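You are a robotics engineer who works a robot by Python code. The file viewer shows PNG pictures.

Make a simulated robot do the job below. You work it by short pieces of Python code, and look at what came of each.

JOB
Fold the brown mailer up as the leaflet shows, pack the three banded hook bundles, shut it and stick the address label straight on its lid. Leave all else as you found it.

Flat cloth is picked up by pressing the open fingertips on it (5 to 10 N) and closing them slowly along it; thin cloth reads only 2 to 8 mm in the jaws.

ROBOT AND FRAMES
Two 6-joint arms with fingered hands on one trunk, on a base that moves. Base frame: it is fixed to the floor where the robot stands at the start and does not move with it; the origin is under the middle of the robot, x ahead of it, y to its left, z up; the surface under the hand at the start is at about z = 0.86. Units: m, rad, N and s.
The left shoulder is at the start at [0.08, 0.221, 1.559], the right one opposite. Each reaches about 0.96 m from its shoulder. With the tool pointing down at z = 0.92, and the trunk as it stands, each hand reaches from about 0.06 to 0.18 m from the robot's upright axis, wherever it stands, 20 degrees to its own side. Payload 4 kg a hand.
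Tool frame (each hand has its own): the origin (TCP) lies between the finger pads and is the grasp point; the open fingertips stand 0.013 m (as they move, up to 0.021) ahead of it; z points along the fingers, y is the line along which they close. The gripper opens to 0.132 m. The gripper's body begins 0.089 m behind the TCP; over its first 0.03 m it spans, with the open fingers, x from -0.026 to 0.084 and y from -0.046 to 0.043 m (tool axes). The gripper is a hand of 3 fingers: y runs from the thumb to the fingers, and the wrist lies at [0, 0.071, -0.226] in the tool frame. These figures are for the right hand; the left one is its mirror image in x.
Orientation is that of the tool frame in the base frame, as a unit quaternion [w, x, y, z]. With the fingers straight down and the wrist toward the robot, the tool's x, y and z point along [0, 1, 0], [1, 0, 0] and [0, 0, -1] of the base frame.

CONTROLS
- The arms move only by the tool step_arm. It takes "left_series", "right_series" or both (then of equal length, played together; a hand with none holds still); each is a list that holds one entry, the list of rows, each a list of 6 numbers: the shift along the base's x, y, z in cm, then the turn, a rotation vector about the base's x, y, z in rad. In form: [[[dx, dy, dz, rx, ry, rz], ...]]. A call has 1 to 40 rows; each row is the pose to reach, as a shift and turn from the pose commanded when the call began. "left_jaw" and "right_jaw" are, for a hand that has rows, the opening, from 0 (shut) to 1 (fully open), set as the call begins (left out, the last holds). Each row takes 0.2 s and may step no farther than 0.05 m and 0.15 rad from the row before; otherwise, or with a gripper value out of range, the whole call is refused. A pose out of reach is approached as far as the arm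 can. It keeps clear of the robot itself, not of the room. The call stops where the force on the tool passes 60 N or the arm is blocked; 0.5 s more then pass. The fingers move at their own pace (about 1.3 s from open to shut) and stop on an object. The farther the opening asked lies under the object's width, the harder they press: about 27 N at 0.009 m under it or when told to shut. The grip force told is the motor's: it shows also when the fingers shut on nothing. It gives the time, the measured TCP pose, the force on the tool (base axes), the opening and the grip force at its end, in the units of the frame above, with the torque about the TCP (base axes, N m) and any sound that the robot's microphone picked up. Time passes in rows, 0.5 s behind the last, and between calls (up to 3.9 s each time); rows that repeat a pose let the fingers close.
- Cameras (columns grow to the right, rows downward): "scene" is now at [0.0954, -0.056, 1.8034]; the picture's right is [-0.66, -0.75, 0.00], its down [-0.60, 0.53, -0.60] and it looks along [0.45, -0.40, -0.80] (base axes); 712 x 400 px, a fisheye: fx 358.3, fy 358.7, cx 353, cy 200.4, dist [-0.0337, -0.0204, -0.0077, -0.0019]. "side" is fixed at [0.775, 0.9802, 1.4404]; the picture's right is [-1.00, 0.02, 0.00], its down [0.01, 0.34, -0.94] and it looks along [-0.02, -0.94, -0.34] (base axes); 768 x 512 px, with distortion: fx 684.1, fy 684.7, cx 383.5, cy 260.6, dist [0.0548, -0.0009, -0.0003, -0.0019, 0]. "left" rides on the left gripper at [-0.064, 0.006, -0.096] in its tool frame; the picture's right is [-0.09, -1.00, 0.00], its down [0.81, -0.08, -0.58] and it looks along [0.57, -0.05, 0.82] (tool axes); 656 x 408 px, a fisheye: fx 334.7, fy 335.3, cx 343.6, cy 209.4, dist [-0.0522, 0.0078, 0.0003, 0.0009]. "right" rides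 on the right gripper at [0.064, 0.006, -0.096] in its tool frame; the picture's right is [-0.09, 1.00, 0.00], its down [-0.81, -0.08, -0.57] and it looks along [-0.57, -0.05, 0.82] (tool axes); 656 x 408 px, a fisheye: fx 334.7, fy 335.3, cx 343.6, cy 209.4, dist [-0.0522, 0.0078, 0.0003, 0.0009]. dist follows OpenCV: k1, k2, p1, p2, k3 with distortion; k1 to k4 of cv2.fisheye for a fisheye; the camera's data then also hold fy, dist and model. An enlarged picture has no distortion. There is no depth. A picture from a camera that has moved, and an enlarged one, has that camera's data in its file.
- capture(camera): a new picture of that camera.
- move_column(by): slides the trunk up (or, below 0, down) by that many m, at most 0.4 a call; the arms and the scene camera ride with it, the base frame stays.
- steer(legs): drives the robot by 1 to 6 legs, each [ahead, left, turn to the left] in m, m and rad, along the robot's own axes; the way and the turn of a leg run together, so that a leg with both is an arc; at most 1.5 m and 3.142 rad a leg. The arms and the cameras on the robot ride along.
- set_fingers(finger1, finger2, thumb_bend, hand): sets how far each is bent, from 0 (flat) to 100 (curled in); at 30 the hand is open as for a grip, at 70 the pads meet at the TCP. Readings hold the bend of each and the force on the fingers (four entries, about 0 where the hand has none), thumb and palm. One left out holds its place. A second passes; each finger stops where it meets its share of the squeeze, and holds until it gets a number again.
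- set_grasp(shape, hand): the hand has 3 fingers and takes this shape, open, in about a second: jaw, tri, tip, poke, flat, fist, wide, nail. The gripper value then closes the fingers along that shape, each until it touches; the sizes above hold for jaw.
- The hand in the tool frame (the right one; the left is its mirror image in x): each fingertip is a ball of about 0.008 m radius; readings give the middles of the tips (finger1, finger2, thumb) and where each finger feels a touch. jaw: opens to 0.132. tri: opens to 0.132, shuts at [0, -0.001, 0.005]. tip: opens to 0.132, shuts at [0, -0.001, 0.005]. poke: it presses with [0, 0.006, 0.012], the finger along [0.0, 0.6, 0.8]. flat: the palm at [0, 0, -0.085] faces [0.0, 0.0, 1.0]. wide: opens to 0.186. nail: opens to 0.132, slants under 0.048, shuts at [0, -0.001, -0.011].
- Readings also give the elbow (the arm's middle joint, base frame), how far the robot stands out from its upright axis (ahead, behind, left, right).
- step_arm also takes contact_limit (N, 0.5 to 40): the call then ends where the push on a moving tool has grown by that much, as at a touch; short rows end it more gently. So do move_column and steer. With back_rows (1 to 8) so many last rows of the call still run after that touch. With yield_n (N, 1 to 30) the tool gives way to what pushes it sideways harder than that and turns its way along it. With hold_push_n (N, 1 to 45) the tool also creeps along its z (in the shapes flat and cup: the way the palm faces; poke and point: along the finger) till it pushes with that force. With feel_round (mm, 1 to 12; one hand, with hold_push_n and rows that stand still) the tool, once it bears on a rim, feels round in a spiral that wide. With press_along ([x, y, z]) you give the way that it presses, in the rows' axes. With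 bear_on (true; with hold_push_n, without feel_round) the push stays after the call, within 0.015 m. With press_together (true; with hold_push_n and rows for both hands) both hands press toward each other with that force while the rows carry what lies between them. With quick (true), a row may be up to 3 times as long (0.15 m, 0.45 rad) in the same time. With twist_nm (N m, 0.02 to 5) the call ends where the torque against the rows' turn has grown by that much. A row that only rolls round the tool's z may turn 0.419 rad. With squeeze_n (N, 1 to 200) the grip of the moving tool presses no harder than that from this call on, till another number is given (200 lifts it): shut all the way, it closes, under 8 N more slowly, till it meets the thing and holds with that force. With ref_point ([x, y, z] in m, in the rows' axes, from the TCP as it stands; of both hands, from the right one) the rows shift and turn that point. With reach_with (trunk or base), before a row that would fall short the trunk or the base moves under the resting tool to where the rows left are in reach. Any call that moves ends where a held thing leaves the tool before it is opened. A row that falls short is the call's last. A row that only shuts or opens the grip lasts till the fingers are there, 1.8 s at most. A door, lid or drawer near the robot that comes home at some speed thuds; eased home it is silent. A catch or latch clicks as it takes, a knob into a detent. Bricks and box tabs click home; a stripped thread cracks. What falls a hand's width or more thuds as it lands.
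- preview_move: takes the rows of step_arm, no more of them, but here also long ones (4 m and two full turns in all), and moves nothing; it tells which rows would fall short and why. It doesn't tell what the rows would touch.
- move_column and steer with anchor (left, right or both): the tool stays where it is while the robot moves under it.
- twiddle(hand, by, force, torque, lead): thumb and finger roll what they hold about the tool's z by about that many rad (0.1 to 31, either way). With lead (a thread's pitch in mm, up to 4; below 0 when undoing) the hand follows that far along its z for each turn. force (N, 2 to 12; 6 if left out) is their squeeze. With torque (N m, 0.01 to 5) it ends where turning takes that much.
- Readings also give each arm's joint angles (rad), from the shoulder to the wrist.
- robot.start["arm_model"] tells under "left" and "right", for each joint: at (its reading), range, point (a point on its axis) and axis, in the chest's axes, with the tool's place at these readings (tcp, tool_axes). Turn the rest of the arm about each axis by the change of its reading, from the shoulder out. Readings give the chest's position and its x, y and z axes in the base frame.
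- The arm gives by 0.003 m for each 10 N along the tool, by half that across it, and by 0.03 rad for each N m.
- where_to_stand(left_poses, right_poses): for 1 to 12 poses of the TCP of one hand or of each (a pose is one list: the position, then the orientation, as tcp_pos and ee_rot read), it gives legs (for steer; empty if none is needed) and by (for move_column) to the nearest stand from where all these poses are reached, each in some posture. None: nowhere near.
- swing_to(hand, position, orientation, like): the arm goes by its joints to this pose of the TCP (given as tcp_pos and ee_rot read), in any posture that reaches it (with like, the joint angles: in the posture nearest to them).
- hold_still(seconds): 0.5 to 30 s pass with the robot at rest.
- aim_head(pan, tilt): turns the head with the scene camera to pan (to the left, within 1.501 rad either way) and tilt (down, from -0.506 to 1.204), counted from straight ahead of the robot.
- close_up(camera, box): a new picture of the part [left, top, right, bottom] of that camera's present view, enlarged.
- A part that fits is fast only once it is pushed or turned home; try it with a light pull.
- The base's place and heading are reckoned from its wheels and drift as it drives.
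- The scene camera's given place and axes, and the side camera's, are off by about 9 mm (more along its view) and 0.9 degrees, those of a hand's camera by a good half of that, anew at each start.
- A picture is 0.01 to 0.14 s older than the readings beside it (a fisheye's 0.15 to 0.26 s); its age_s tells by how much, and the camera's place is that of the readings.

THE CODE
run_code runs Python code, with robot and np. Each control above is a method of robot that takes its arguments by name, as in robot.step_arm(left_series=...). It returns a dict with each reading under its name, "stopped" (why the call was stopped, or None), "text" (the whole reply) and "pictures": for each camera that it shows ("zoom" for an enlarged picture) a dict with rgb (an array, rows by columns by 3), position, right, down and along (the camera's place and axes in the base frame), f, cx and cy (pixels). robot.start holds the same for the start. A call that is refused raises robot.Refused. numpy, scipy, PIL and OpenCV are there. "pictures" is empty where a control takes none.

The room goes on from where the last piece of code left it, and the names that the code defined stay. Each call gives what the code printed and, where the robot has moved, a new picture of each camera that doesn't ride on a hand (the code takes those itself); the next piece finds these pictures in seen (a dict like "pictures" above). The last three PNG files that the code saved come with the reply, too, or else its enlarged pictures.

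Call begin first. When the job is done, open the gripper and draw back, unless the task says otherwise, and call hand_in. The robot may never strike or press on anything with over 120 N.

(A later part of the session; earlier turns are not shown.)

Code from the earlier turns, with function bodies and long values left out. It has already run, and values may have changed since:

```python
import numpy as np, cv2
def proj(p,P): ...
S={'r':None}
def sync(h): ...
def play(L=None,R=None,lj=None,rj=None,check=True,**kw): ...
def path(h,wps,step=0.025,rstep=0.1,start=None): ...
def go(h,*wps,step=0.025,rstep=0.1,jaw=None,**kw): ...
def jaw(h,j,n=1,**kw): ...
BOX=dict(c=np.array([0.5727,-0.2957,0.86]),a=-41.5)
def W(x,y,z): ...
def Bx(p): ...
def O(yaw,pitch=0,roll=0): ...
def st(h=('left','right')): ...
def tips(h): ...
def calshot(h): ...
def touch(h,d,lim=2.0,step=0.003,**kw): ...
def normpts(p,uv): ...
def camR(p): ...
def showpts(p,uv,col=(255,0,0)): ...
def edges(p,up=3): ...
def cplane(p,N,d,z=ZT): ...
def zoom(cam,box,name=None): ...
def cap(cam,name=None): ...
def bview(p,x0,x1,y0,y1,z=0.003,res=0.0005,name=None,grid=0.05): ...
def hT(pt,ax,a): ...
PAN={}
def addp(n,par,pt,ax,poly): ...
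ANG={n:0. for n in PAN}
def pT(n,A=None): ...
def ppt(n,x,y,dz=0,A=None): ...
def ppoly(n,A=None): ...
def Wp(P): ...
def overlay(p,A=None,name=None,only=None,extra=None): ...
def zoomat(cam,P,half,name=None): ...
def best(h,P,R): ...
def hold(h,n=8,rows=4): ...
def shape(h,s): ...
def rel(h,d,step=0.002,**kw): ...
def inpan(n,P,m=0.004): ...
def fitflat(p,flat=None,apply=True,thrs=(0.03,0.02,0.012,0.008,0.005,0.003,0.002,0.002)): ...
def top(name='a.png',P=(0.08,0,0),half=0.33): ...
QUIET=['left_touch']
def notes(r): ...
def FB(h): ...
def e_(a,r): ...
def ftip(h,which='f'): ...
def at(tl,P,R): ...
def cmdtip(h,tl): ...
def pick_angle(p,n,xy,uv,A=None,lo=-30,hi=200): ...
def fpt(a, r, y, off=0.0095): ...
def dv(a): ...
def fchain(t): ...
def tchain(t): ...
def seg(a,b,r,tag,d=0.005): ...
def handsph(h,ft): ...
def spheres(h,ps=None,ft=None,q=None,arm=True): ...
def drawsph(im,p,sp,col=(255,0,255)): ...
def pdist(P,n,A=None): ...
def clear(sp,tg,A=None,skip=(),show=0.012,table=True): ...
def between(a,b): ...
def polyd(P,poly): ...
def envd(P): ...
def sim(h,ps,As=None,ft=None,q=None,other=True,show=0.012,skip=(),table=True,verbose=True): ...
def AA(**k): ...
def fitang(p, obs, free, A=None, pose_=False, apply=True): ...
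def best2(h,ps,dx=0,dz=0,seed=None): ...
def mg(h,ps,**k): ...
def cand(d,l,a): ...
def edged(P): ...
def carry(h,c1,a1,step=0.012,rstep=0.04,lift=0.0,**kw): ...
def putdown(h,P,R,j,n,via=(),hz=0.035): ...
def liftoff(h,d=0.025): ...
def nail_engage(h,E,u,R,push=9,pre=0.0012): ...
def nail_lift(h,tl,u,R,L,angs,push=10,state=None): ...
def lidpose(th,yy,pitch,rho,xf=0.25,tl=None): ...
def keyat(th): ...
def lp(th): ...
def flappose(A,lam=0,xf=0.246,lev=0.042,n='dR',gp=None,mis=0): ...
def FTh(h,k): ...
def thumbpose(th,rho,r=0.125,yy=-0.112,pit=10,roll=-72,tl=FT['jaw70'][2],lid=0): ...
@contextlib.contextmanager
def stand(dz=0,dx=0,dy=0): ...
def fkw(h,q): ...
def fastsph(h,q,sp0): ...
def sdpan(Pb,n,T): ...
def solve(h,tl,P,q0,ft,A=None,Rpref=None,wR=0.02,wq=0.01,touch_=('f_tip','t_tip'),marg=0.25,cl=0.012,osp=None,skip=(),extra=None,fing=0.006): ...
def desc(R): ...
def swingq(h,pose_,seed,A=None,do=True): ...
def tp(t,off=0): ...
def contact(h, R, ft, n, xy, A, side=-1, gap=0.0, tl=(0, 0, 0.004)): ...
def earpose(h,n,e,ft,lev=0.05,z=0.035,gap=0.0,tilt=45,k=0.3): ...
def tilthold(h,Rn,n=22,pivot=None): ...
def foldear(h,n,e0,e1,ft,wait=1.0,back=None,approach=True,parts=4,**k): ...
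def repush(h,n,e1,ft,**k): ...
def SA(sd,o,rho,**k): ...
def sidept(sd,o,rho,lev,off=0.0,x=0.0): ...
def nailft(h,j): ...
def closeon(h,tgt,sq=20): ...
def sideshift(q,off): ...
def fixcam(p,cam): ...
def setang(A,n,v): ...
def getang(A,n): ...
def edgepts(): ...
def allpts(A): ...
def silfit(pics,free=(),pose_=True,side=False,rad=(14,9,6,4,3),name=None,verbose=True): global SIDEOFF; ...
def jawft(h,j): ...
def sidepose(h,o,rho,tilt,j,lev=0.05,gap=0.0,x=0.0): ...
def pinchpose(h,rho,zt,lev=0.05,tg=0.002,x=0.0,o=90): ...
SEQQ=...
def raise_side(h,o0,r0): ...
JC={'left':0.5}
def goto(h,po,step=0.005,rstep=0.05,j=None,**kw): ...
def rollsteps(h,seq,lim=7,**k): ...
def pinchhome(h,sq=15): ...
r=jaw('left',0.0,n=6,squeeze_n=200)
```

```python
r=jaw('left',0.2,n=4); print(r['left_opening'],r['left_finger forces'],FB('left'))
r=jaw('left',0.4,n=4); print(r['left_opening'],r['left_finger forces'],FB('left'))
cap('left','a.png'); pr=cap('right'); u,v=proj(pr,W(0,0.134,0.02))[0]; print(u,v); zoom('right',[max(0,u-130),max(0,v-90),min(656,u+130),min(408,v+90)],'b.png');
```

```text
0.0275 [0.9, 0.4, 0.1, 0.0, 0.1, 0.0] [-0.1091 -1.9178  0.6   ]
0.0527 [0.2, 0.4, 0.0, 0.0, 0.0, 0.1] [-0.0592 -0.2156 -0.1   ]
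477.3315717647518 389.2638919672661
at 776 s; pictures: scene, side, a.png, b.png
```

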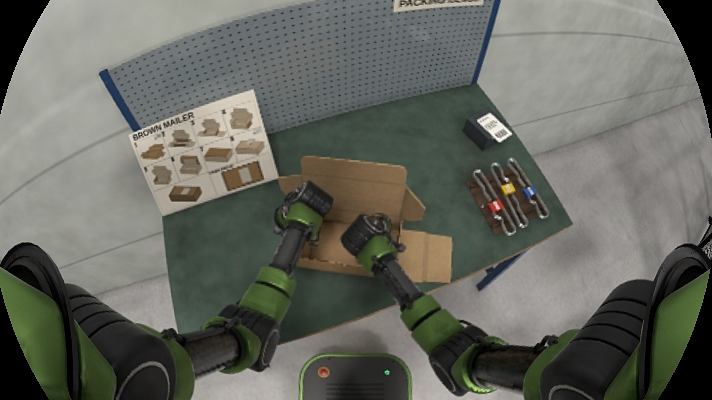

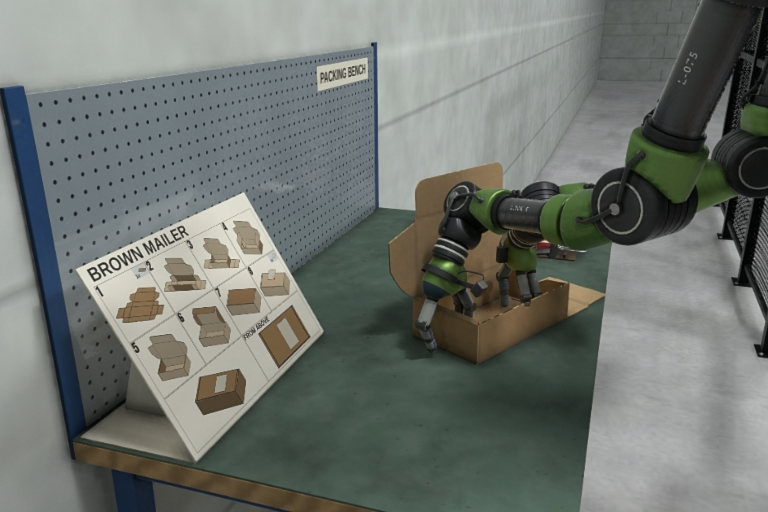

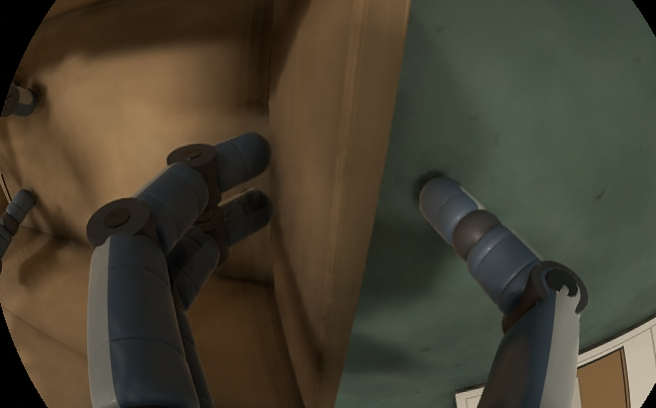

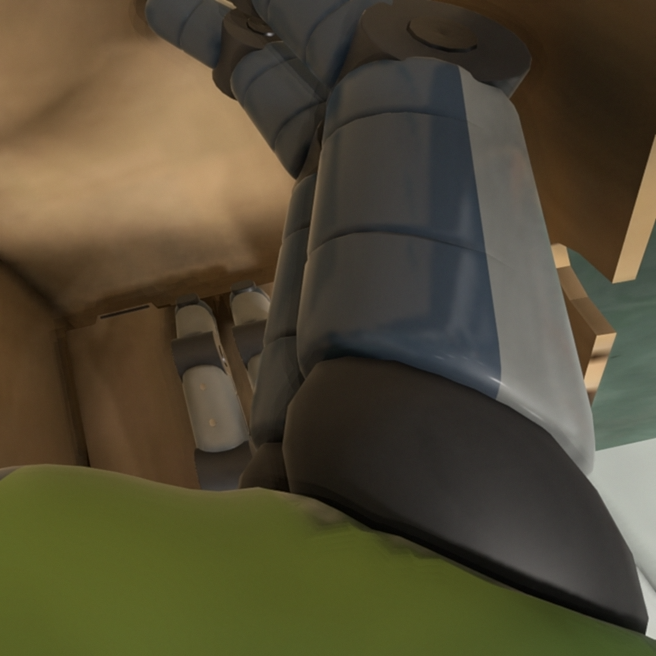

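```python
goto('left',at(np.array([0,-0.0005,0.0045]),(0,0.1385,0.019),O(-90,0)),contact_limit=8)
for sq in (2,3,4,6,9,13,20,200):
    r=jaw('left',0.0,n=5,squeeze_n=sq); t=np.array(r['left_fingertips']); print(sq,r['left_opening'],'tips apart %.4f'%(t[:2,1].mean()-t[2,1]),r['left_finger forces'],FB('left').round(1),tips('left')[:,1])
print(r['text'][-400:])
```

```text
2 0.0289 tips apart 0.0452 [0.4, 0.2, 0.1, 0.0, 1.6, 0.0] [-0.4  0.1  0.4] [0.1045 0.1037 0.1493]
3 0.0264 tips apart 0.0434 [0.6, 0.2, 0.0, 0.0, 2.8, 0.0] [-0.3  2.2  0.1] [0.1066 0.1062 0.1498]
4 0.0254 tips apart 0.0425 [0.4, 0.3, 0.1, 0.0, 3.4, 0.0] [-0.   3.   0.2] [0.1078 0.1068 0.1498]
6 0.0238 tips apart 0.0387 [0.4, 0.3, 0.0, 0.0, 4.9, 0.0] [-0.2  4.2 -0.1] [0.1109 0.1111 0.1497]
9 0.0207 tips apart 0.0343 [0.5, 0.5, 0.1, 0.0, 7.7, 0.0] [ 0.7  6.3 -0.2] [0.1151 0.115  0.1493]
13 0.0159 tips apart 0.0288 [0.7, 0.4, 0.0, 0.0, 11.6, 0.0] [-0.  11.2 -0.6] [0.12   0.121  0.1493]
20 0.0116 tips apart 0.0217 [2.6, 2.2, 0.0, 0.0, 20.0, 0.1] [ 0.1 14.9  0.9] [0.1271 0.1271 0.1488]
200 0.0117 tips apart 0.0208 [5.3, 4.8, 0.1, 0.0, 25.9, 0.0] [ 1.3 15.8  0.5] [0.1283 0.1277 0.1488]
1.841]
right_elbow: [0.1428, -0.1597, 1.1906]
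left joints allow a turn about the tool's z of: [1.396, -4.538]
trunk travel left (down, up): [-0.816, 0.024]
robot x, y, heading: [0.1626, 0.0711, -0.707]
stands out: [0.55, 0.29, 0.313, 0.317]
chest position: [0.1659, 0.0717, 1.5643]
chest axes: [[0.7579, -0.6524, -0.0002], [0.6524, 0.7579, -0.0015], [0.0011, 0.001, 1.0]]
head pan, tilt: [0.0, 1.051]
at 789 s; pictures: scene, side
```

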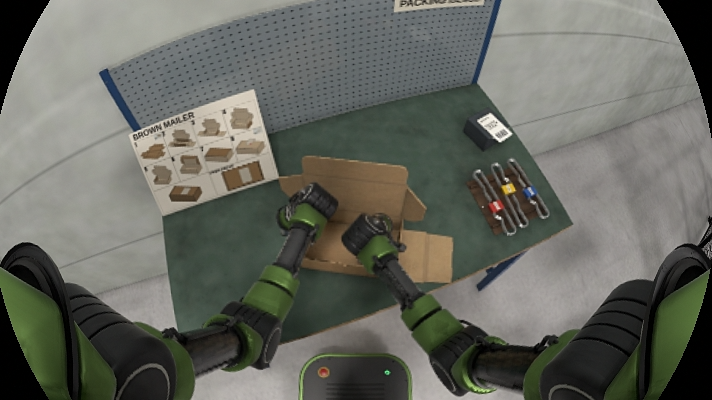

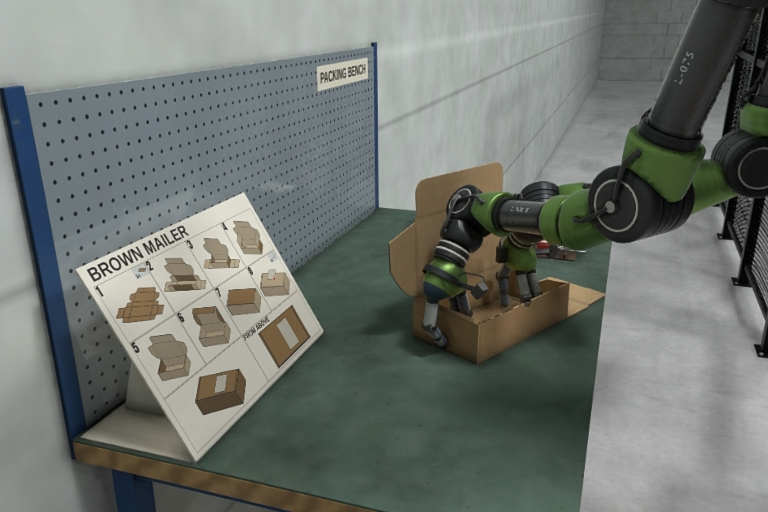

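```python
for _ in range(3):
    f=FB('left')[1]
    if abs(f)<2: break
    r=rel('left',[0,np.clip(f*0.00025,-0.003,0.003),0]); print(FB('left').round(1),r['left_opening'],r['left_finger forces'])
liftoff('right',0.03)
# camera to look at the foot of the left wall
def lookpose(h,campos,target,Rpref,q0):
    s=1 if h=='right' else -1; cl_=np.array([s*0.064,0.006,-0.096]); al=np.array([-s*0.57,-0.05,0.82])
    d=np.array(target,float)-campos; d/=np.linalg.norm(d)
    return solve(h,cl_,campos,q0,np.array(S['r'][h+'_fingertips']),Rpref=Rpref,wR=0.003,touch_=(),cl=0.015,fing=0.012,osp=spheres('left' if h=='right' else 'right'),extra=lambda Rb,p:(Rb@al-d)*0.05)
ANG.update(SA('L',90,180),eBL=90,B=89)
jaw('right',0.7,n=2)
po=(W(-0.005,-0.015,0.05),O(175,0,-10)); ps=path('right',[po]); sim('right',ps,show=0.02)
```

```text
[ 0.8 10.9  1.8] 0.0114 [6.5, 6.6, 0.0, 0.0, 23.8, 0.0]
[-0.2  6.2  0. ] 0.0116 [7.7, 7.7, 0.1, 0.1, 21.5, 0.0]
[-0.4  3.6  0.5] 0.0116 [8.9, 8.9, 0.0, 0.1, 20.7, 0.0]
right n 4 margin 0.85 other (20, 'box', 'wj', 3) | B/t_mid:14@0 B/t_prox:15@0 B/t_tip:15@0 F/f_mid:1@3 F/f_prox:8@3 F/f_tip:2@3 lid/t_mid:13@0 lid/t_prox:11@0
at 792 s; pictures: scene, side
```

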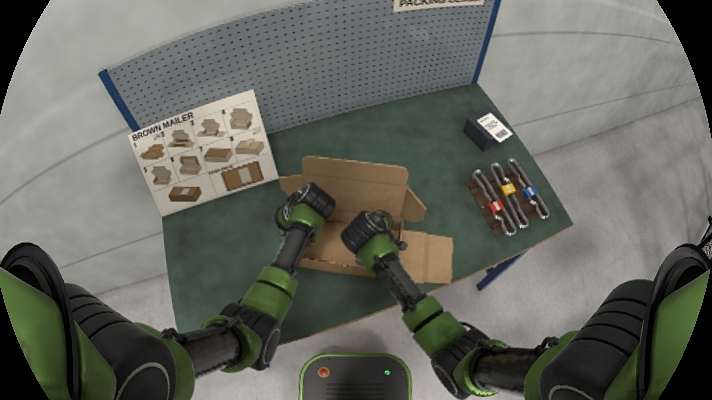

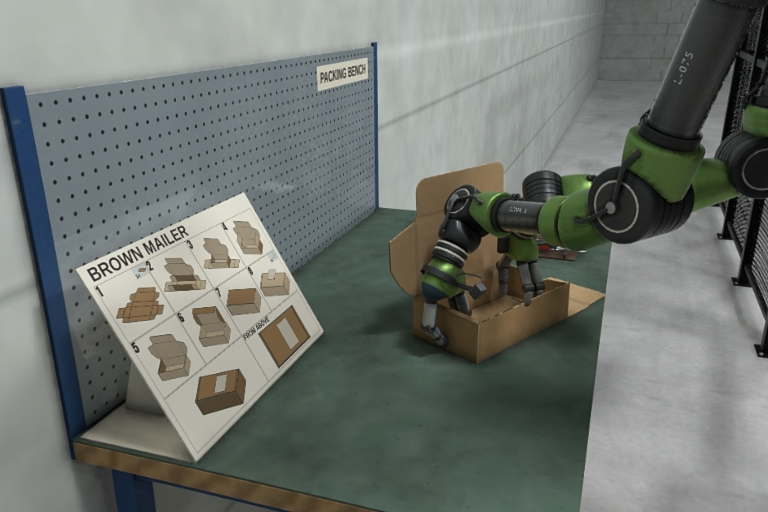

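```python
import inspect
print(BOX, ANG)
st()
```

```text
{'c': array([ 0.5443, -0.2307,  0.8598]), 'a': np.float64(-48.08390710073755)} {'base': 0.0, 'F': 91, 'B': 89, 'lid': np.float64(-1.0714132199970394), 'tuck': np.float64(0.5129242204687918), 'eFL': 90, 'eBL': 90, 'oL': 90, 'sL': 90.0, 'iL': 90.0, 'dL': np.float64(0.16620821561732999), 'eFR': 91, 'eBR': 91, 'oR': 0.0, 'sR': 0.0, 'iR': 0.0, 'dR': np.float64(38.809434098455455)}
left B [-0.0001  0.1479  0.0218] cmd-meas [ 0.0001 -0.0026  0.0017] F_B [ 0.2 -0.6 -0.3] op 0.0126 g 27.0 ff [9.4, 9.9, 0.1, 0.0, 19.2, 0.0]
right B [-0.0002 -0.0709  0.037 ] cmd-meas [0.001  0.0006 0.0109] F_B [ 0.6  0.  -0.3] op 0.0921 g 0.0 ff [0.1, 0.0, 0.1, 0.1, 0.0, 0.0]
at 792 s; pictures: none, as the robot has not moved
```

```python
print(SEQQ, JC)
zoomat('scene',(0,0.05,0.03),0.25,'a.png'); cap('left','b.png'); cap('right','c.png')
```

```text
[(60, 0.05), (75, 0.048), (90, 0.046), (105, 0.042), (120, 0.038), (135, 0.033), (150, 0.028), (162, 0.025), (172, 0.024), (180, 0.024)] {'left': np.float64(0.15102539560083147)}
at 792 s; pictures: a.png, b.png, c.png
```

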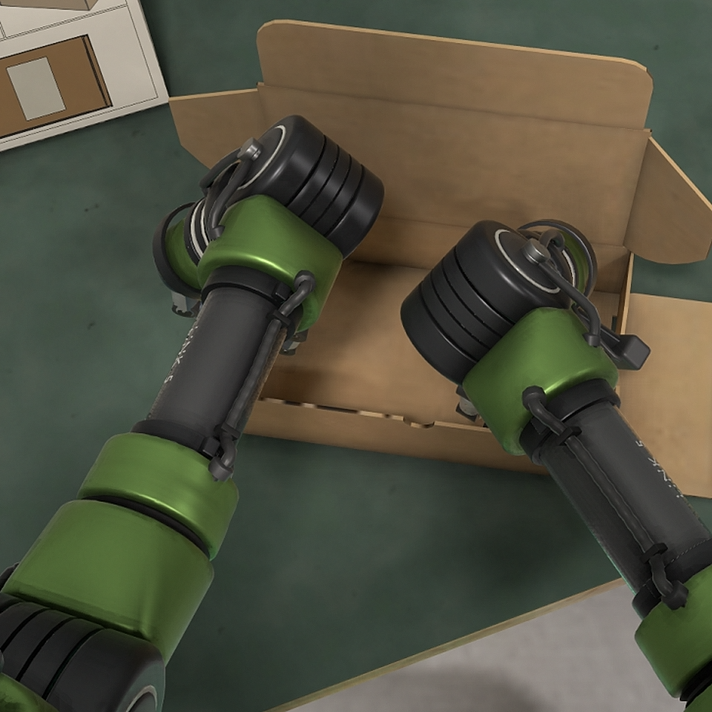

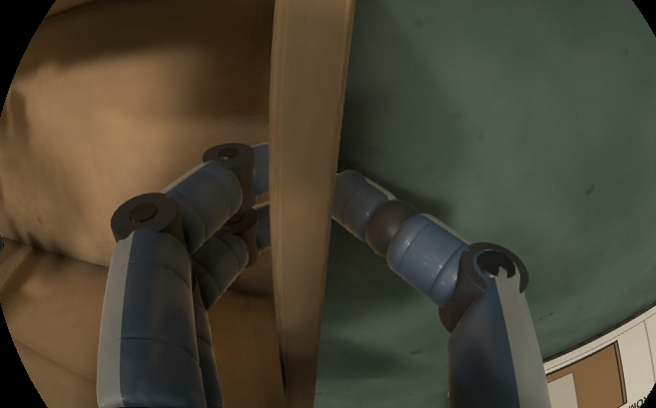

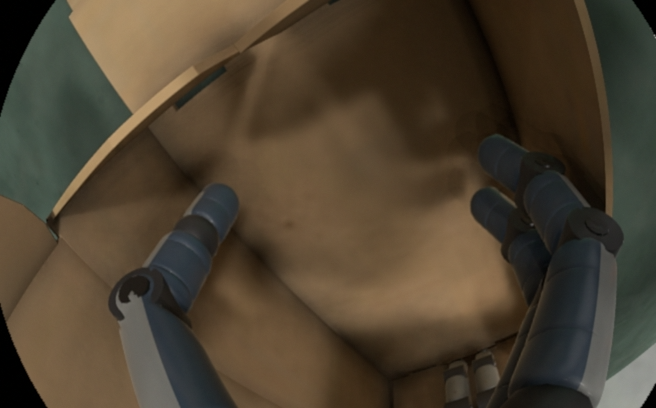

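```python
zoom('right',[370,290,560,408],'a.png'); zoomat('side',(0,0.14,0.04),0.12,'b.png'); zoom('left',[200,0,440,408],'c.png')
print(tips('left'))
```

```text
[[-0.012   0.1276  0.0188]
 [ 0.0124  0.1279  0.0185]
 [-0.0005  0.1484  0.0203]]
at 792 s; pictures: a.png, b.png, c.png
```

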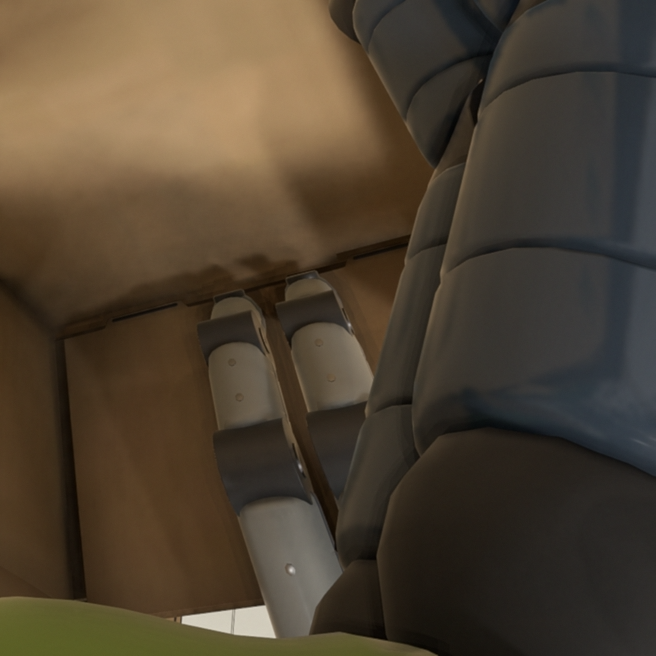

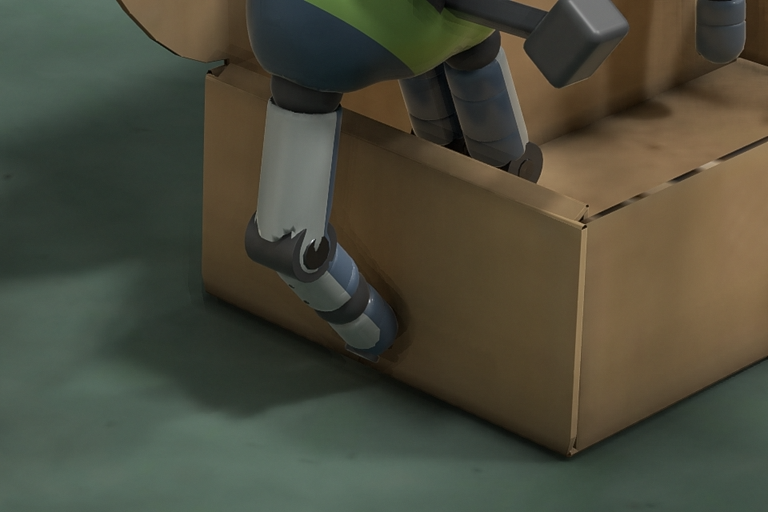

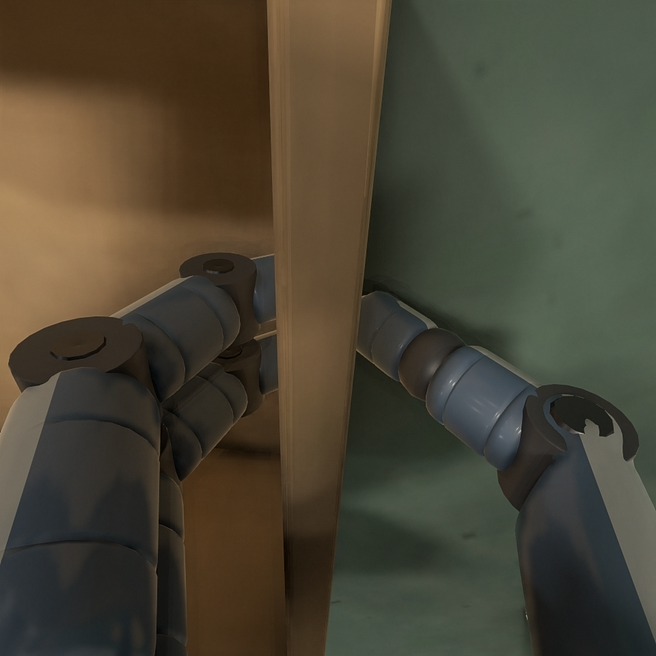

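```python
print(QUIET)
print(S['r']['text'][:3000])
zoom('right',[385,345,455,390],'a.png')
r=jaw('left',0.16,n=4); print(r['text'][:1500]); print(tips('left'))
zoom('right',[385,345,455,390],'b.png'); cap('left','c.png')
```

```text
['left_touch', 'right_touch']
time: 792.4
left_tcp_pos: [0.6543, -0.1319, 0.8816]
left_ee_rot: [0.001, 0.913, -0.409, -0.002]
left_force: [-0.3, -0.6, -0.3]
left_mean force: [-0.27, 0.12, -0.06]
left_ft_torque: [-0.05, 0.05, 0.0]
left_opening: 0.0126
left_grip_force: 27.0
left_shape: jaw
left_bend: [63.0, 63.0, 71.0]
left_finger forces: [9.4, 9.9, 0.1, 0.0, 19.2, 0.0]
left_fingertips: [[-0.0119, 0.0203, 0.0031], [0.0125, 0.0199, 0.0033], [-0.0004, -0.0005, 0.0015]]
left_touch: [[-0.0116, 0.0153, 0.0034], [0.0116, 0.0152, 0.0028], [-0.0014, 0.0058, 0.0024]]
left_joint angles: [-0.293, 0.168, 0.0, 1.244, -0.684, -1.553, -1.346]
left_elbow: [0.4229, 0.0992, 1.2012]
right_tcp_pos: [0.4914, -0.278, 0.8968]
right_ee_rot: [0.002, -0.151, 0.989, 0.001]
right_force: [0.4, -0.4, -0.3]
right_mean force: [-0.16, -0.06, 0.08]
right_ft_torque: [0.02, 0.01, 0.0]
right_opening: 0.0921
right_grip_force: 0.0
right_shape: jaw
right_bend: [42.0, 42.0, 42.0]
right_finger forces: [0.1, 0.0, 0.1, 0.1, 0.0, 0.0]
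right_fingertips: [[0.012, 0.0542, 0.0048], [-0.0119, 0.0539, 0.0045], [-0.0008, -0.055, 0.0041]]
right_joint angles: [-0.559, 0.044, 0.0, 1.44, -0.663, -1.211, -1.871]
right_elbow: [0.1338, -0.1599, 1.1903]
right joints allow a turn about the tool's z of: [0.873, -0.873]
trunk travel left (down, up): [-0.816, 0.024]
robot x, y, heading: [0.1626, 0.0711, -0.707]
stands out: [0.552, 0.29, 0.31, 0.319]
chest position: [0.1662, 0.0684, 1.5635]
chest axes: [[0.7579, -0.6524, -0.0021], [0.6524, 0.7579, -0.0002], [0.0017, -0.0012, 1.0]]
head pan, tilt: [0.0, 1.051]
time: 794.9
left_tcp_pos: [0.6536, -0.132, 0.8833]
left_ee_rot: [0.0, 0.913, -0.409, -0.002]
left_force: [-0.4, -0.2, -0.9]
left_mean force: [-0.18, -0.25, 0.52]
left_ft_torque: [0.01, 0.0, -0.01]
left_opening: 0.0205
left_grip_force: 0.1
left_shape: jaw
left_bend: [61.0, 61.0, 73.0]
left_finger forces: [0.4, 0.5, 0.1, 0.0, 0.8, 0.1]
left_fingertips: [[-0.012, 0.0248, 0.0027], [0.012, 0.025, 0.0028], [0.0004, -0.0046, 0.0018]]
left_touch: [[-0.0114, 0.0171, 0.004], [0.0124, 0.0173, 0.0047], [0.0004, 0.0027, 0.0023]]
left_joint angles: [-0.295, 0.164, 0.0, 1.251, -0.686, -1.557, -1.347]
left_elbow: [0.418, 0.1002, 1.2]
right_tcp_pos: [0.4913, -0.278, 0.8966]
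right_ee_rot: [0.002, -0.151, 0.989, 0.001]
right_force: [-0.2, 0.8, 0.8]
right_mean force: [0.08, -0.02, -0.08]
right_ft_torque: [0.01, -0.02, 0.02]
right_opening: 0.0921
right_grip_force: 0.0
right_shape: jaw
right_bend: [42.0, 42.0, 42.0]
right_finger forces: [0.1, 0.0, 0.0, 0.0, 0.0, 0.1]
right_fingertips: [[0.012, 0.0542, 0.0048], [-0.0119, 0.0539, 0.0045], [-0.0008, -0.055, 0.0041]]
right_joint angles: [-0.559, 0.044, 0.0, 1.44, -0.663, -1.211, -1.871]
right_elbow: [0.1338, -0.1599, 1.1903]
left joints allow a turn about the tool's z of: [1.396, -1.222]
trunk travel left (down, up): [-0.816, 0.024]
robot x, y, heading: [0.1626, 0.0711, -0.707]
stands out: [0.55, 0.29, 0.31, 0.319]
chest position: [0.1661, 0.0684, 1.5635]
chest axes: [[0.7579, -0.6524, -0.0021], [0.6524, 0.7579, -0.0001], [0.0017, -0.0012, 1.0]]
head 
[[-0.0126  0.1225  0.0209]
 [ 0.0114  0.1222  0.0207]
 [-0.0001  0.1519  0.0217]]
at 795 s; pictures: scene, side, a.png, b.png, c.png
```

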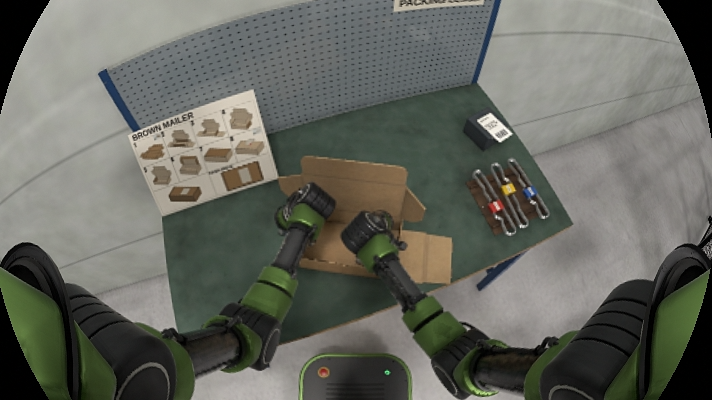

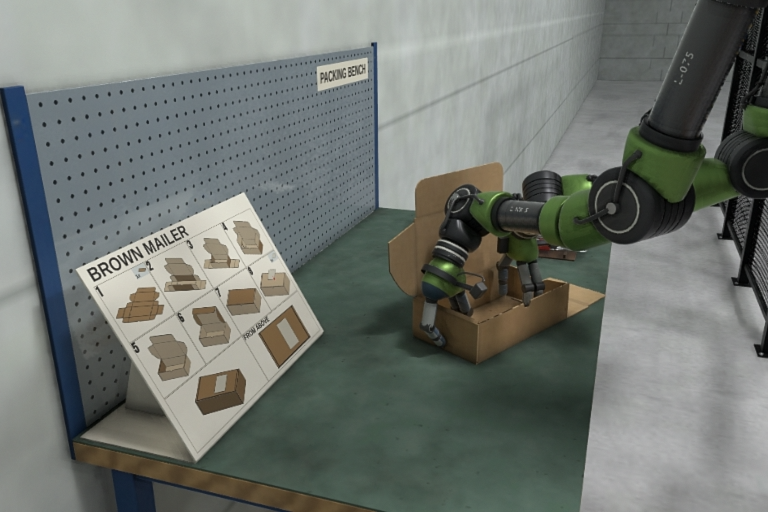

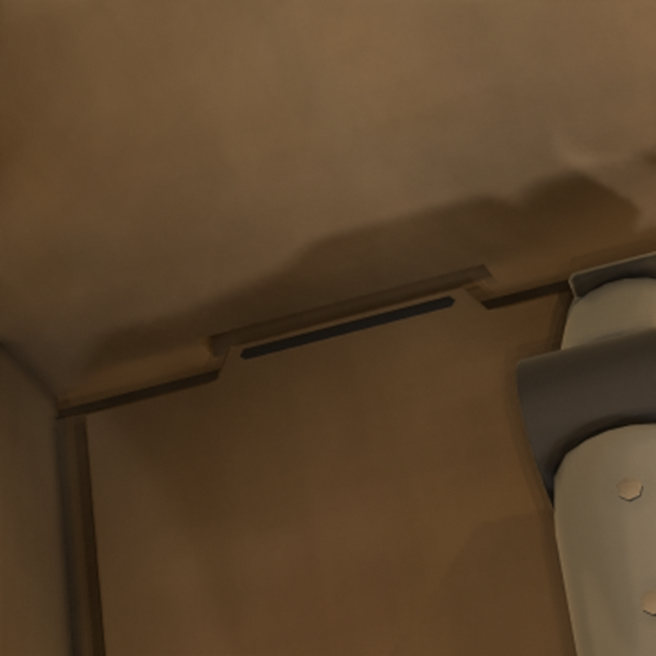

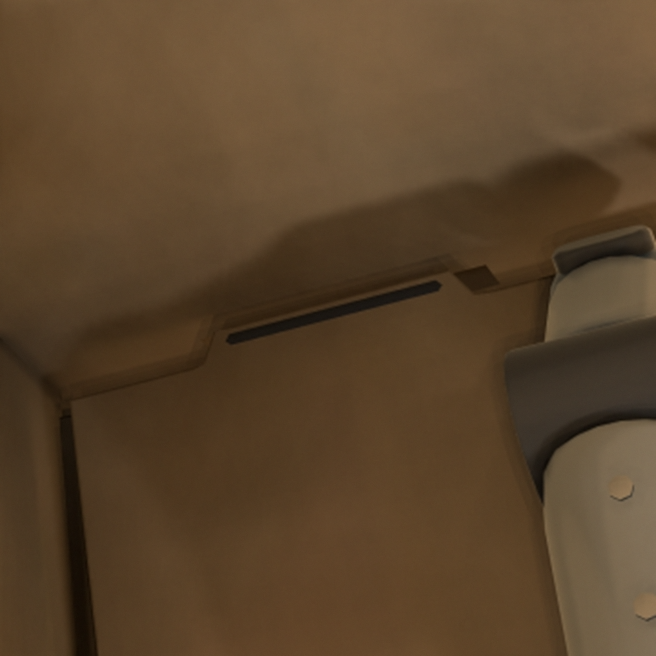

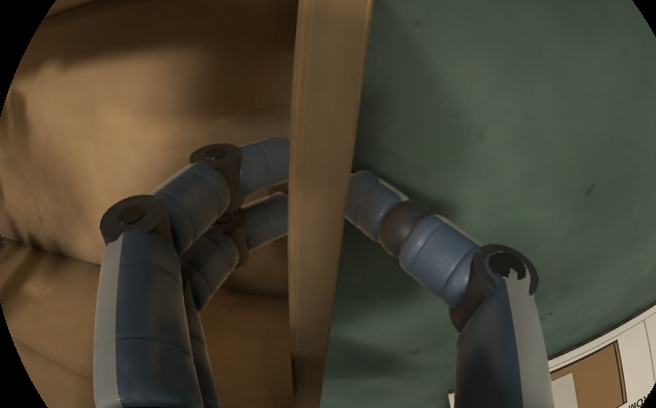

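```python
print(PAN['iL'] if 'iL' in PAN else PAN.keys())
r=jaw('left',0.0,n=5); print(r['left_opening'],r['left_finger forces'])
pz=zoom('right',[385,345,455,390],'a.png')
ps_=zoomat('side',(-0.075,0.137,0.072),0.02,'b.png')
ps2=zoomat('side',(0.075,0.137,0.072),0.02,'c.png')
print(Bx(pz['position']), Bx(ps_['position']))
```

```text
('sL', (0, 0.2222, 0.0015), (1, 0, 0), array([[-0.074 ,  0.2222,  0.0015],
       [-0.071 ,  0.296 ,  0.0015],
       [ 0.071 ,  0.296 ,  0.0015],
       [ 0.074 ,  0.2222,  0.0015]]))
0.0152 [9.9, 9.1, 0.0, 0.0, 19.0, 0.0]
[-0.0287 -0.1281  0.1359] [-0.7371  0.9793  0.5799]
at 796 s; pictures: scene, side, a.png, b.png, c.png
```

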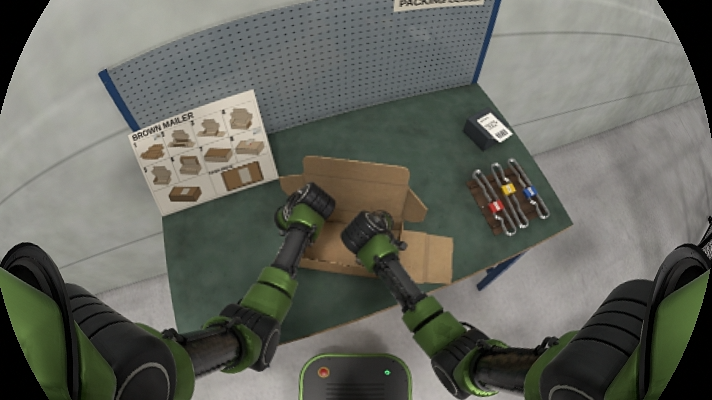

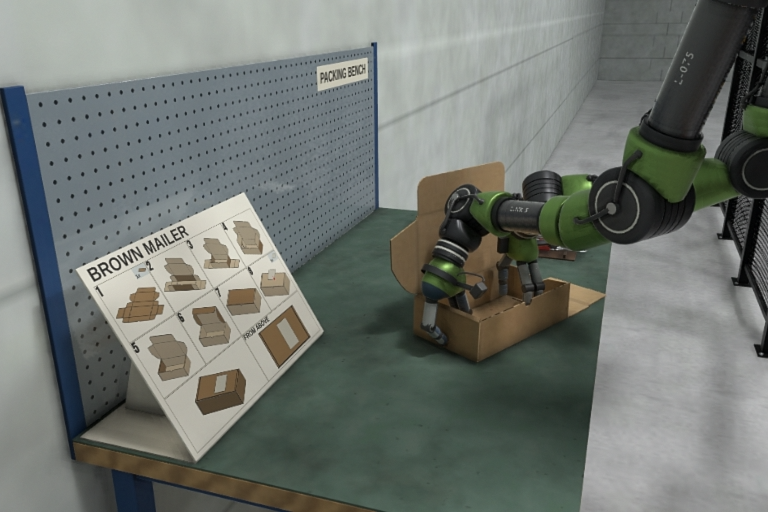

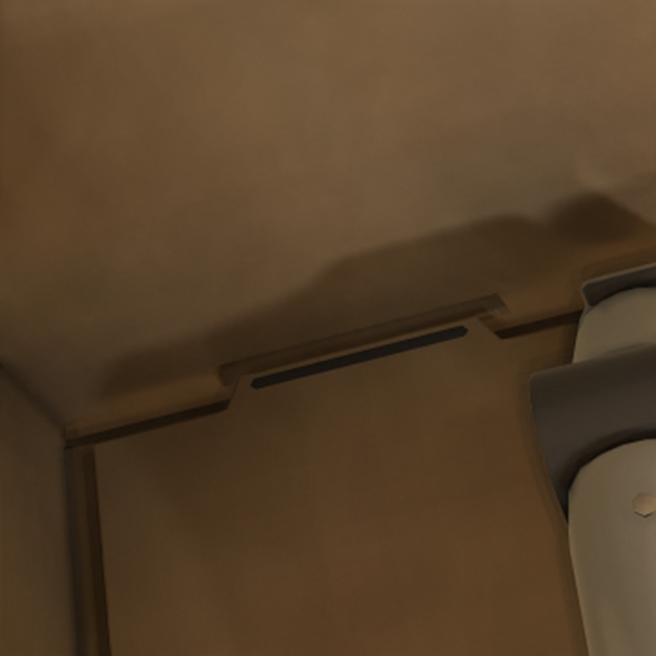

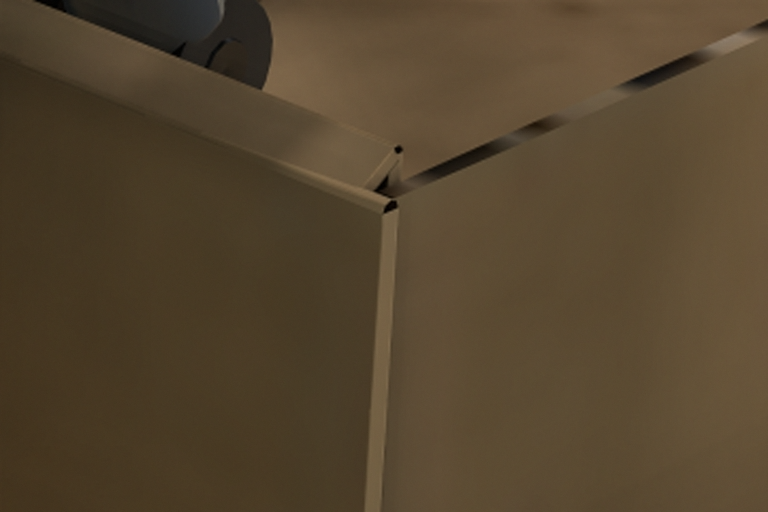

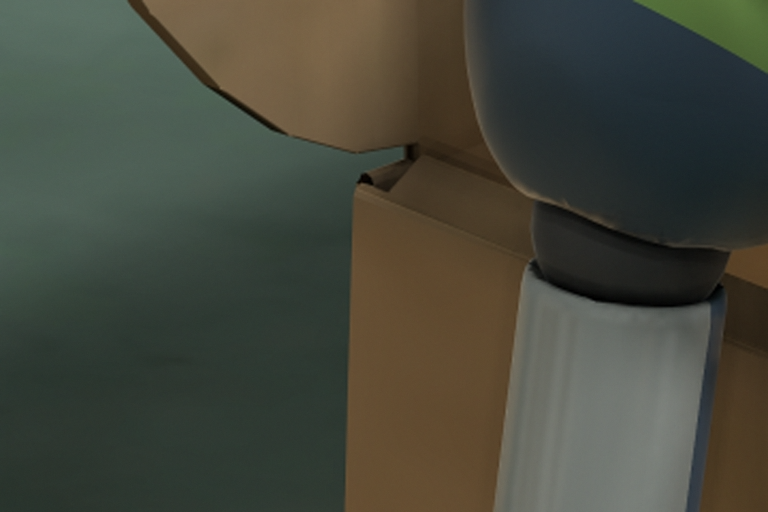

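```python
sync('right'); st()
print(tips('left'))
r=jaw('left',0.3,n=3); print(r['left_finger forces'],tips('left')[:,1])
r=jaw('left',0.55,n=3); print(r['left_finger forces'],tips('left')[:,1])
r=jaw('left',0.85,n=3); print(r['left_finger forces'],tips('left')[:,1])
sync('left')
r=go('left',(W(0,0.15,0.125),O(-90,0)),step=0.015,contact_limit=6)
st()
p1=zoomat('side',(0,0.12,0.04),0.13,'a.png'); p2=cap('right','b.png'); p3=cap('left','c.png')
```

```text
left B [-0.0006  0.1471  0.0236] cmd-meas [ 0.0006 -0.0019 -0.0001] F_B [ 0.8 -0.   0.1] op 0.0152 g 27.2 ff [9.9, 9.1, 0.0, 0.0, 19.0, 0.0]
right B [-0.0002 -0.071   0.0368] cmd-meas [0. 0. 0.] F_B [ 0.8  0.2 -0.7] op 0.0921 g 0.1 ff [0.1, 0.1, 0.0, 0.0, 0.0, 0.0]
[[-0.0128  0.1279  0.0201]
 [ 0.0108  0.1274  0.0203]
 [-0.0004  0.1477  0.023 ]]
[0.2, 0.1, 0.0, 0.0, 0.0, 0.0] [0.1187 0.1187 0.176 ]
[0.0, 0.0, 0.0, 0.0, 0.0, 0.1] [0.1024 0.1038 0.1916]
[0.0, 0.0, 0.1, 0.0, 0.0, 0.0] [0.084  0.0826 0.2126]
left B [0.0036 0.1477 0.125 ] cmd-meas [-0.0036  0.0023  0.    ] F_B [-0.2  0.2  0. ] op 0.1125 g 0.1 ff [0.1, 0.1, 0.0, 0.1, 0.0, 0.0]
right B [-0.0002 -0.071   0.0368] cmd-meas [0. 0. 0.] F_B [ 0.3  0.3 -1. ] op 0.0921 g 0.0 ff [0.0, 0.1, 0.1, 0.0, 0.0, 0.0]
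at 807 s; pictures: scene, side, a.png, b.png, c.png
```

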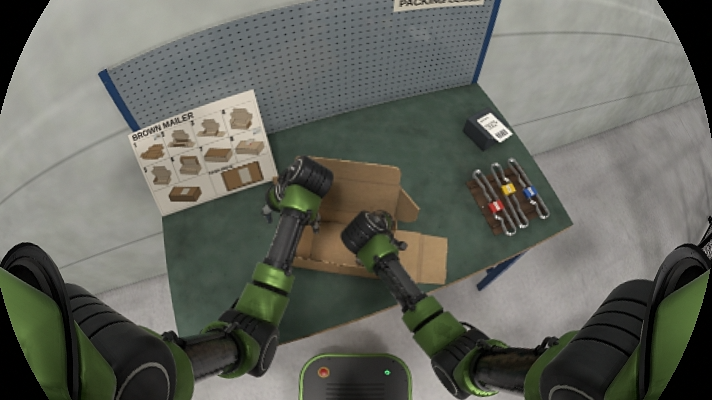

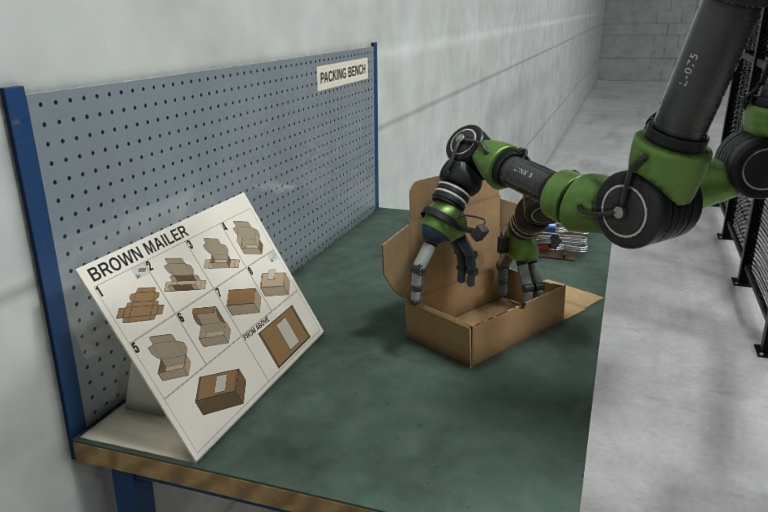

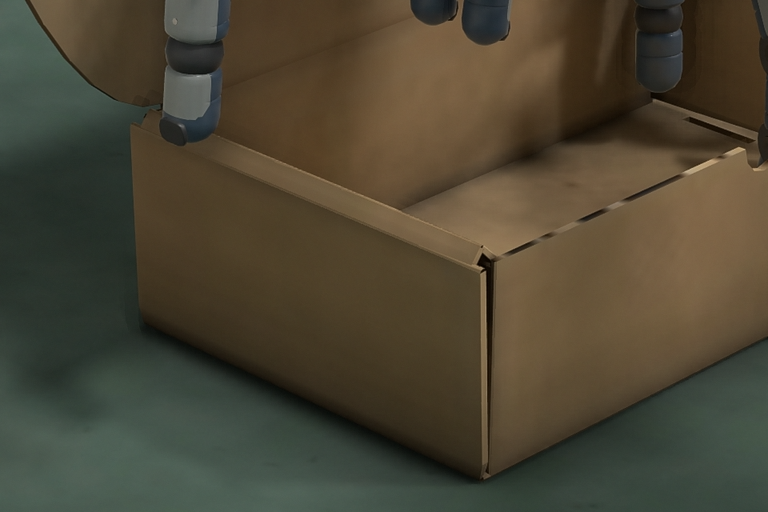

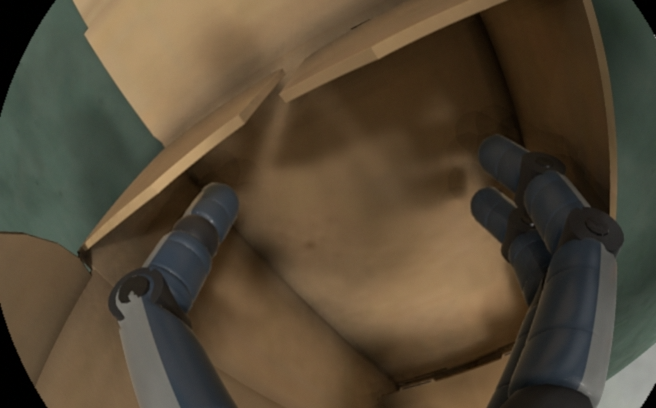

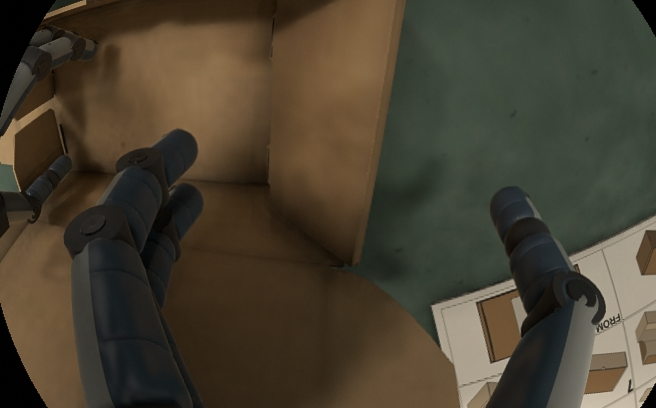

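```python
BOX['c']=W(0,0.019,0)
ANG.update(oL=87,sL=60,iL=98)
def refit(free=('B','dR'),name=('a.png','b.png'),half=0.3,P=(0.03,0,0.06),side=False):
    p1=zoomat('scene',P,half); p2=zoomat('side',P,0.27)
    silfit([p1,p2],free=free,side=side,name=name); print(BOX); return p1,p2
p1,p2=refit()
p3=cap('left'); overlay(p3,name='c.png')
```

```text
fit {'B': 87.6, 'dR': 38.1} shift mm [-0.4 -3. ] turn -0.72 side [-0. -0. -0.] [(146, 0.26), (231, 0.26)]
{'c': array([ 0.556 , -0.2197,  0.8598]), 'a': np.float64(-48.808762830082905)}
at 807 s; pictures: a.png, b.png, c.png
```

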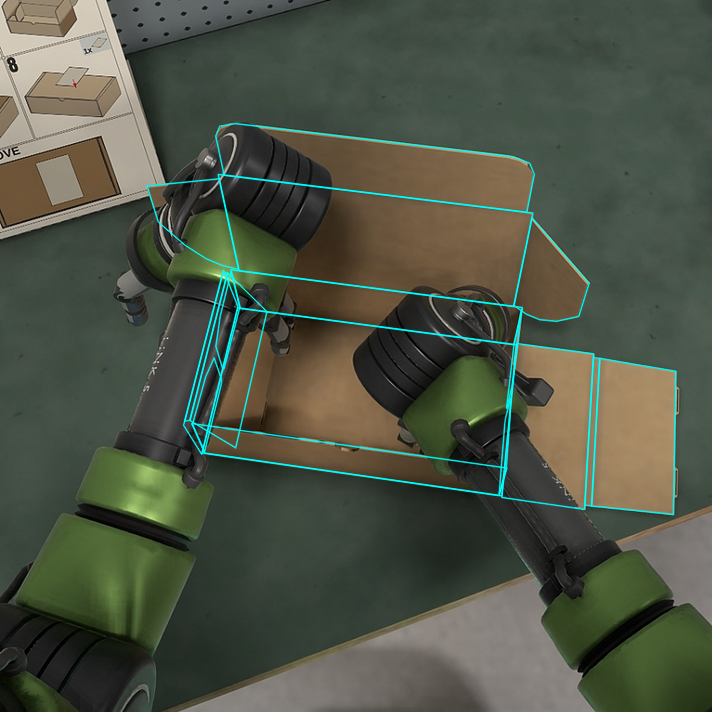

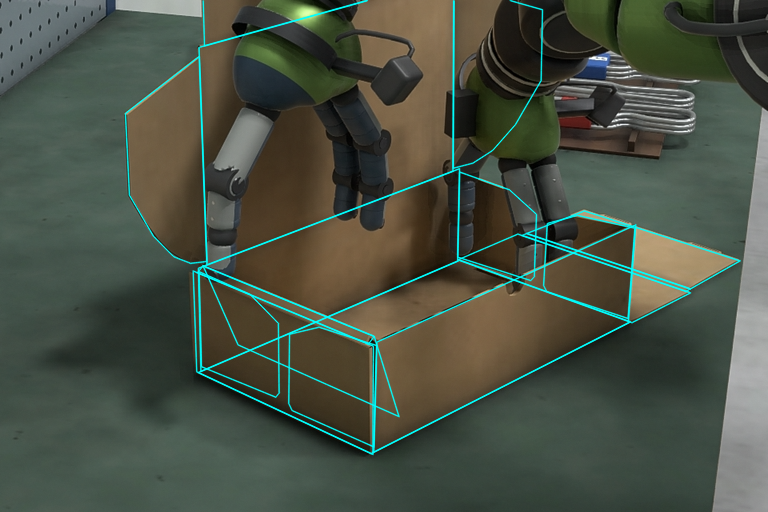

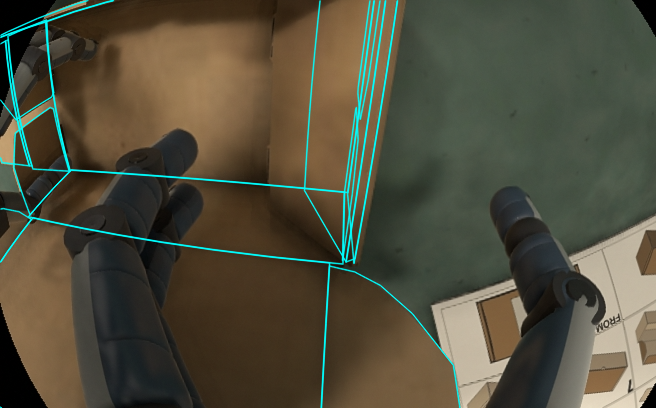

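```python
def edge_err(p,n,xys,px,A):
    P=np.array([ppt(n,x,y,dz,A) for x,y,dz in xys]); uv=proj(p,Wp(np.linspace(P[0],P[1],60)))
    k=np.argmin(np.abs(uv[:,1]-px[1])); return uv[k,0]-px[0]
for o in (84,85,86,87):
    A=AA(oL=o); print(o,edge_err(p3,'oL',[(-0.07,0.216,-0.0015),(0.07,0.216,-0.0015)],(386,120),A))
for i in (70,75,80,85):
    A=AA(oL=85,iL=i); print(i,edge_err(p3,'iL',[(-0.07,0.296,-0.0015),(0.07,0.296,-0.0015)],(270,100),A))
ANG.update(oL=85,iL=80)
def vpose(h,A,pitch,dz=0.0,x=0.0,dy=0.0):
    sd='L' if h=='left' else 'R'; s=1 if sd=='L' else -1
    ridge=ppt('i'+sd,x,s*0.2222,0,A); ft=jawft(h,0)
    return at((ft[0]+ft[1])/2,ridge+[0,s*dy,0.0095+dz],O(-90*s,pitch))
def pushpose(h,A,roll,j=0.1,lev=0.055,gap=0.0,x=0.0,yaw=172):
    sd='L' if h=='right' else 'R'; s=1 if sd=='L' else -1; ft=jawft(h,j)
    return contact(h,O(yaw*s,0,roll*s),ft,'i'+sd,(x,s*(0.2222+lev)),A,gap=gap,tl=(-0.006*s,0,0.005))
Aend=AA(oL=90,sL=60,iL=120)
for pl,rr in ((28,-35),(32,-40),(35,-45)):
    pL=vpose('left',Aend,pl); ps=path('left',[(pL[0]+[0,0,0.04],pL[1]),pL]); q=sim('left',ps,Aend,ft=jawft('left',0),other=None)
    osp=spheres('left',pL,jawft('left',0),q)
    pR=pushpose('right',Aend,rr); print(Bx(pR[0])); ps=path('right',[(W(0,-0.0,0.06),O(165,0,-20)),pR]); q=sim('right',ps,Aend,ft=jawft('right',0.1),other=osp); print(q)
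```

```text
84 4.004796965038906
85 1.224092624325067
86 -1.580850679516118
87 -4.40776411840983
70 -11.194549895921341
75 -2.882477360549956
80 5.78549688583513
85 14.517278716321755
left n 7 margin 0.24 other (999,) | iL/f_tip:1@6 iL/t_tip:6@6 oL/f_tip:5@6 oL/t_tip:2@6 sL/f_tip:0@6 sL/t_tip:2@6
[-0.0011  0.111   0.0258]
right n 9 margin 0.86 other (30, 'box', 'f_prox', 8) | base/f_tip:4@8 base/t_tip:11@8 eFL/f_mid:6@8 eFL/f_tip:3@8 iL/f_mid:4@8 iL/f_tip:0@8 oL/f_mid:9@8 oL/f_tip:5@8 table/f_tip:7@8
[-0.6878  0.1452  1.1555 -0.598  -0.5206 -1.5408]
left n 8 margin 0.24 other (999,) | iL/f_tip:1@7 iL/t_tip:6@7 oL/f_tip:5@7 oL/t_tip:1@7 sL/f_tip:0@7 sL/t_tip:1@7
[-0.0011  0.1113  0.0251]
right n 9 margin 0.86 other (33, 'f_prox', 'f_tip', 8) | base/f_mid:10@8 base/f_tip:3@8 base/t_tip:11@8 eFL/f_mid:7@8 eFL/f_tip:3@8 iL/f_mid:5@8 iL/f_tip:0@8 oL/f_mid:10@8 oL/f_tip:5@8 table/f_tip:6@8
[-0.666   0.1232  1.1438 -0.6178 -0.4142 -1.4716]
left n 9 margin 0.24 other (999,) | iL/f_tip:1@8 iL/t_tip:5@8 oL/f_tip:5@8 oL/t_tip:0@8 sL/f_tip:0@8 sL/t_tip:1@8
[-0.0011  0.1117  0.0244]
right n 9 margin 0.86 other (36, 'f_mid', 'f_tip', 8) | base/f_mid:8@8 base/f_tip:1@8 base/t_tip:11@8 eFL/f_mid:8@8 eFL/f_tip:3@8 iL/f_mid:5@8 iL/f_tip:0@8 oL/f_mid:11@8 oL/f_tip:5@8 table/f_mid:11@8 table/f_tip:4@8
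[-0.645   0.1085  1.1174 -0.678  -0.3034 -1.3622]
at 807 s; pictures: none, as the robot has not moved
```

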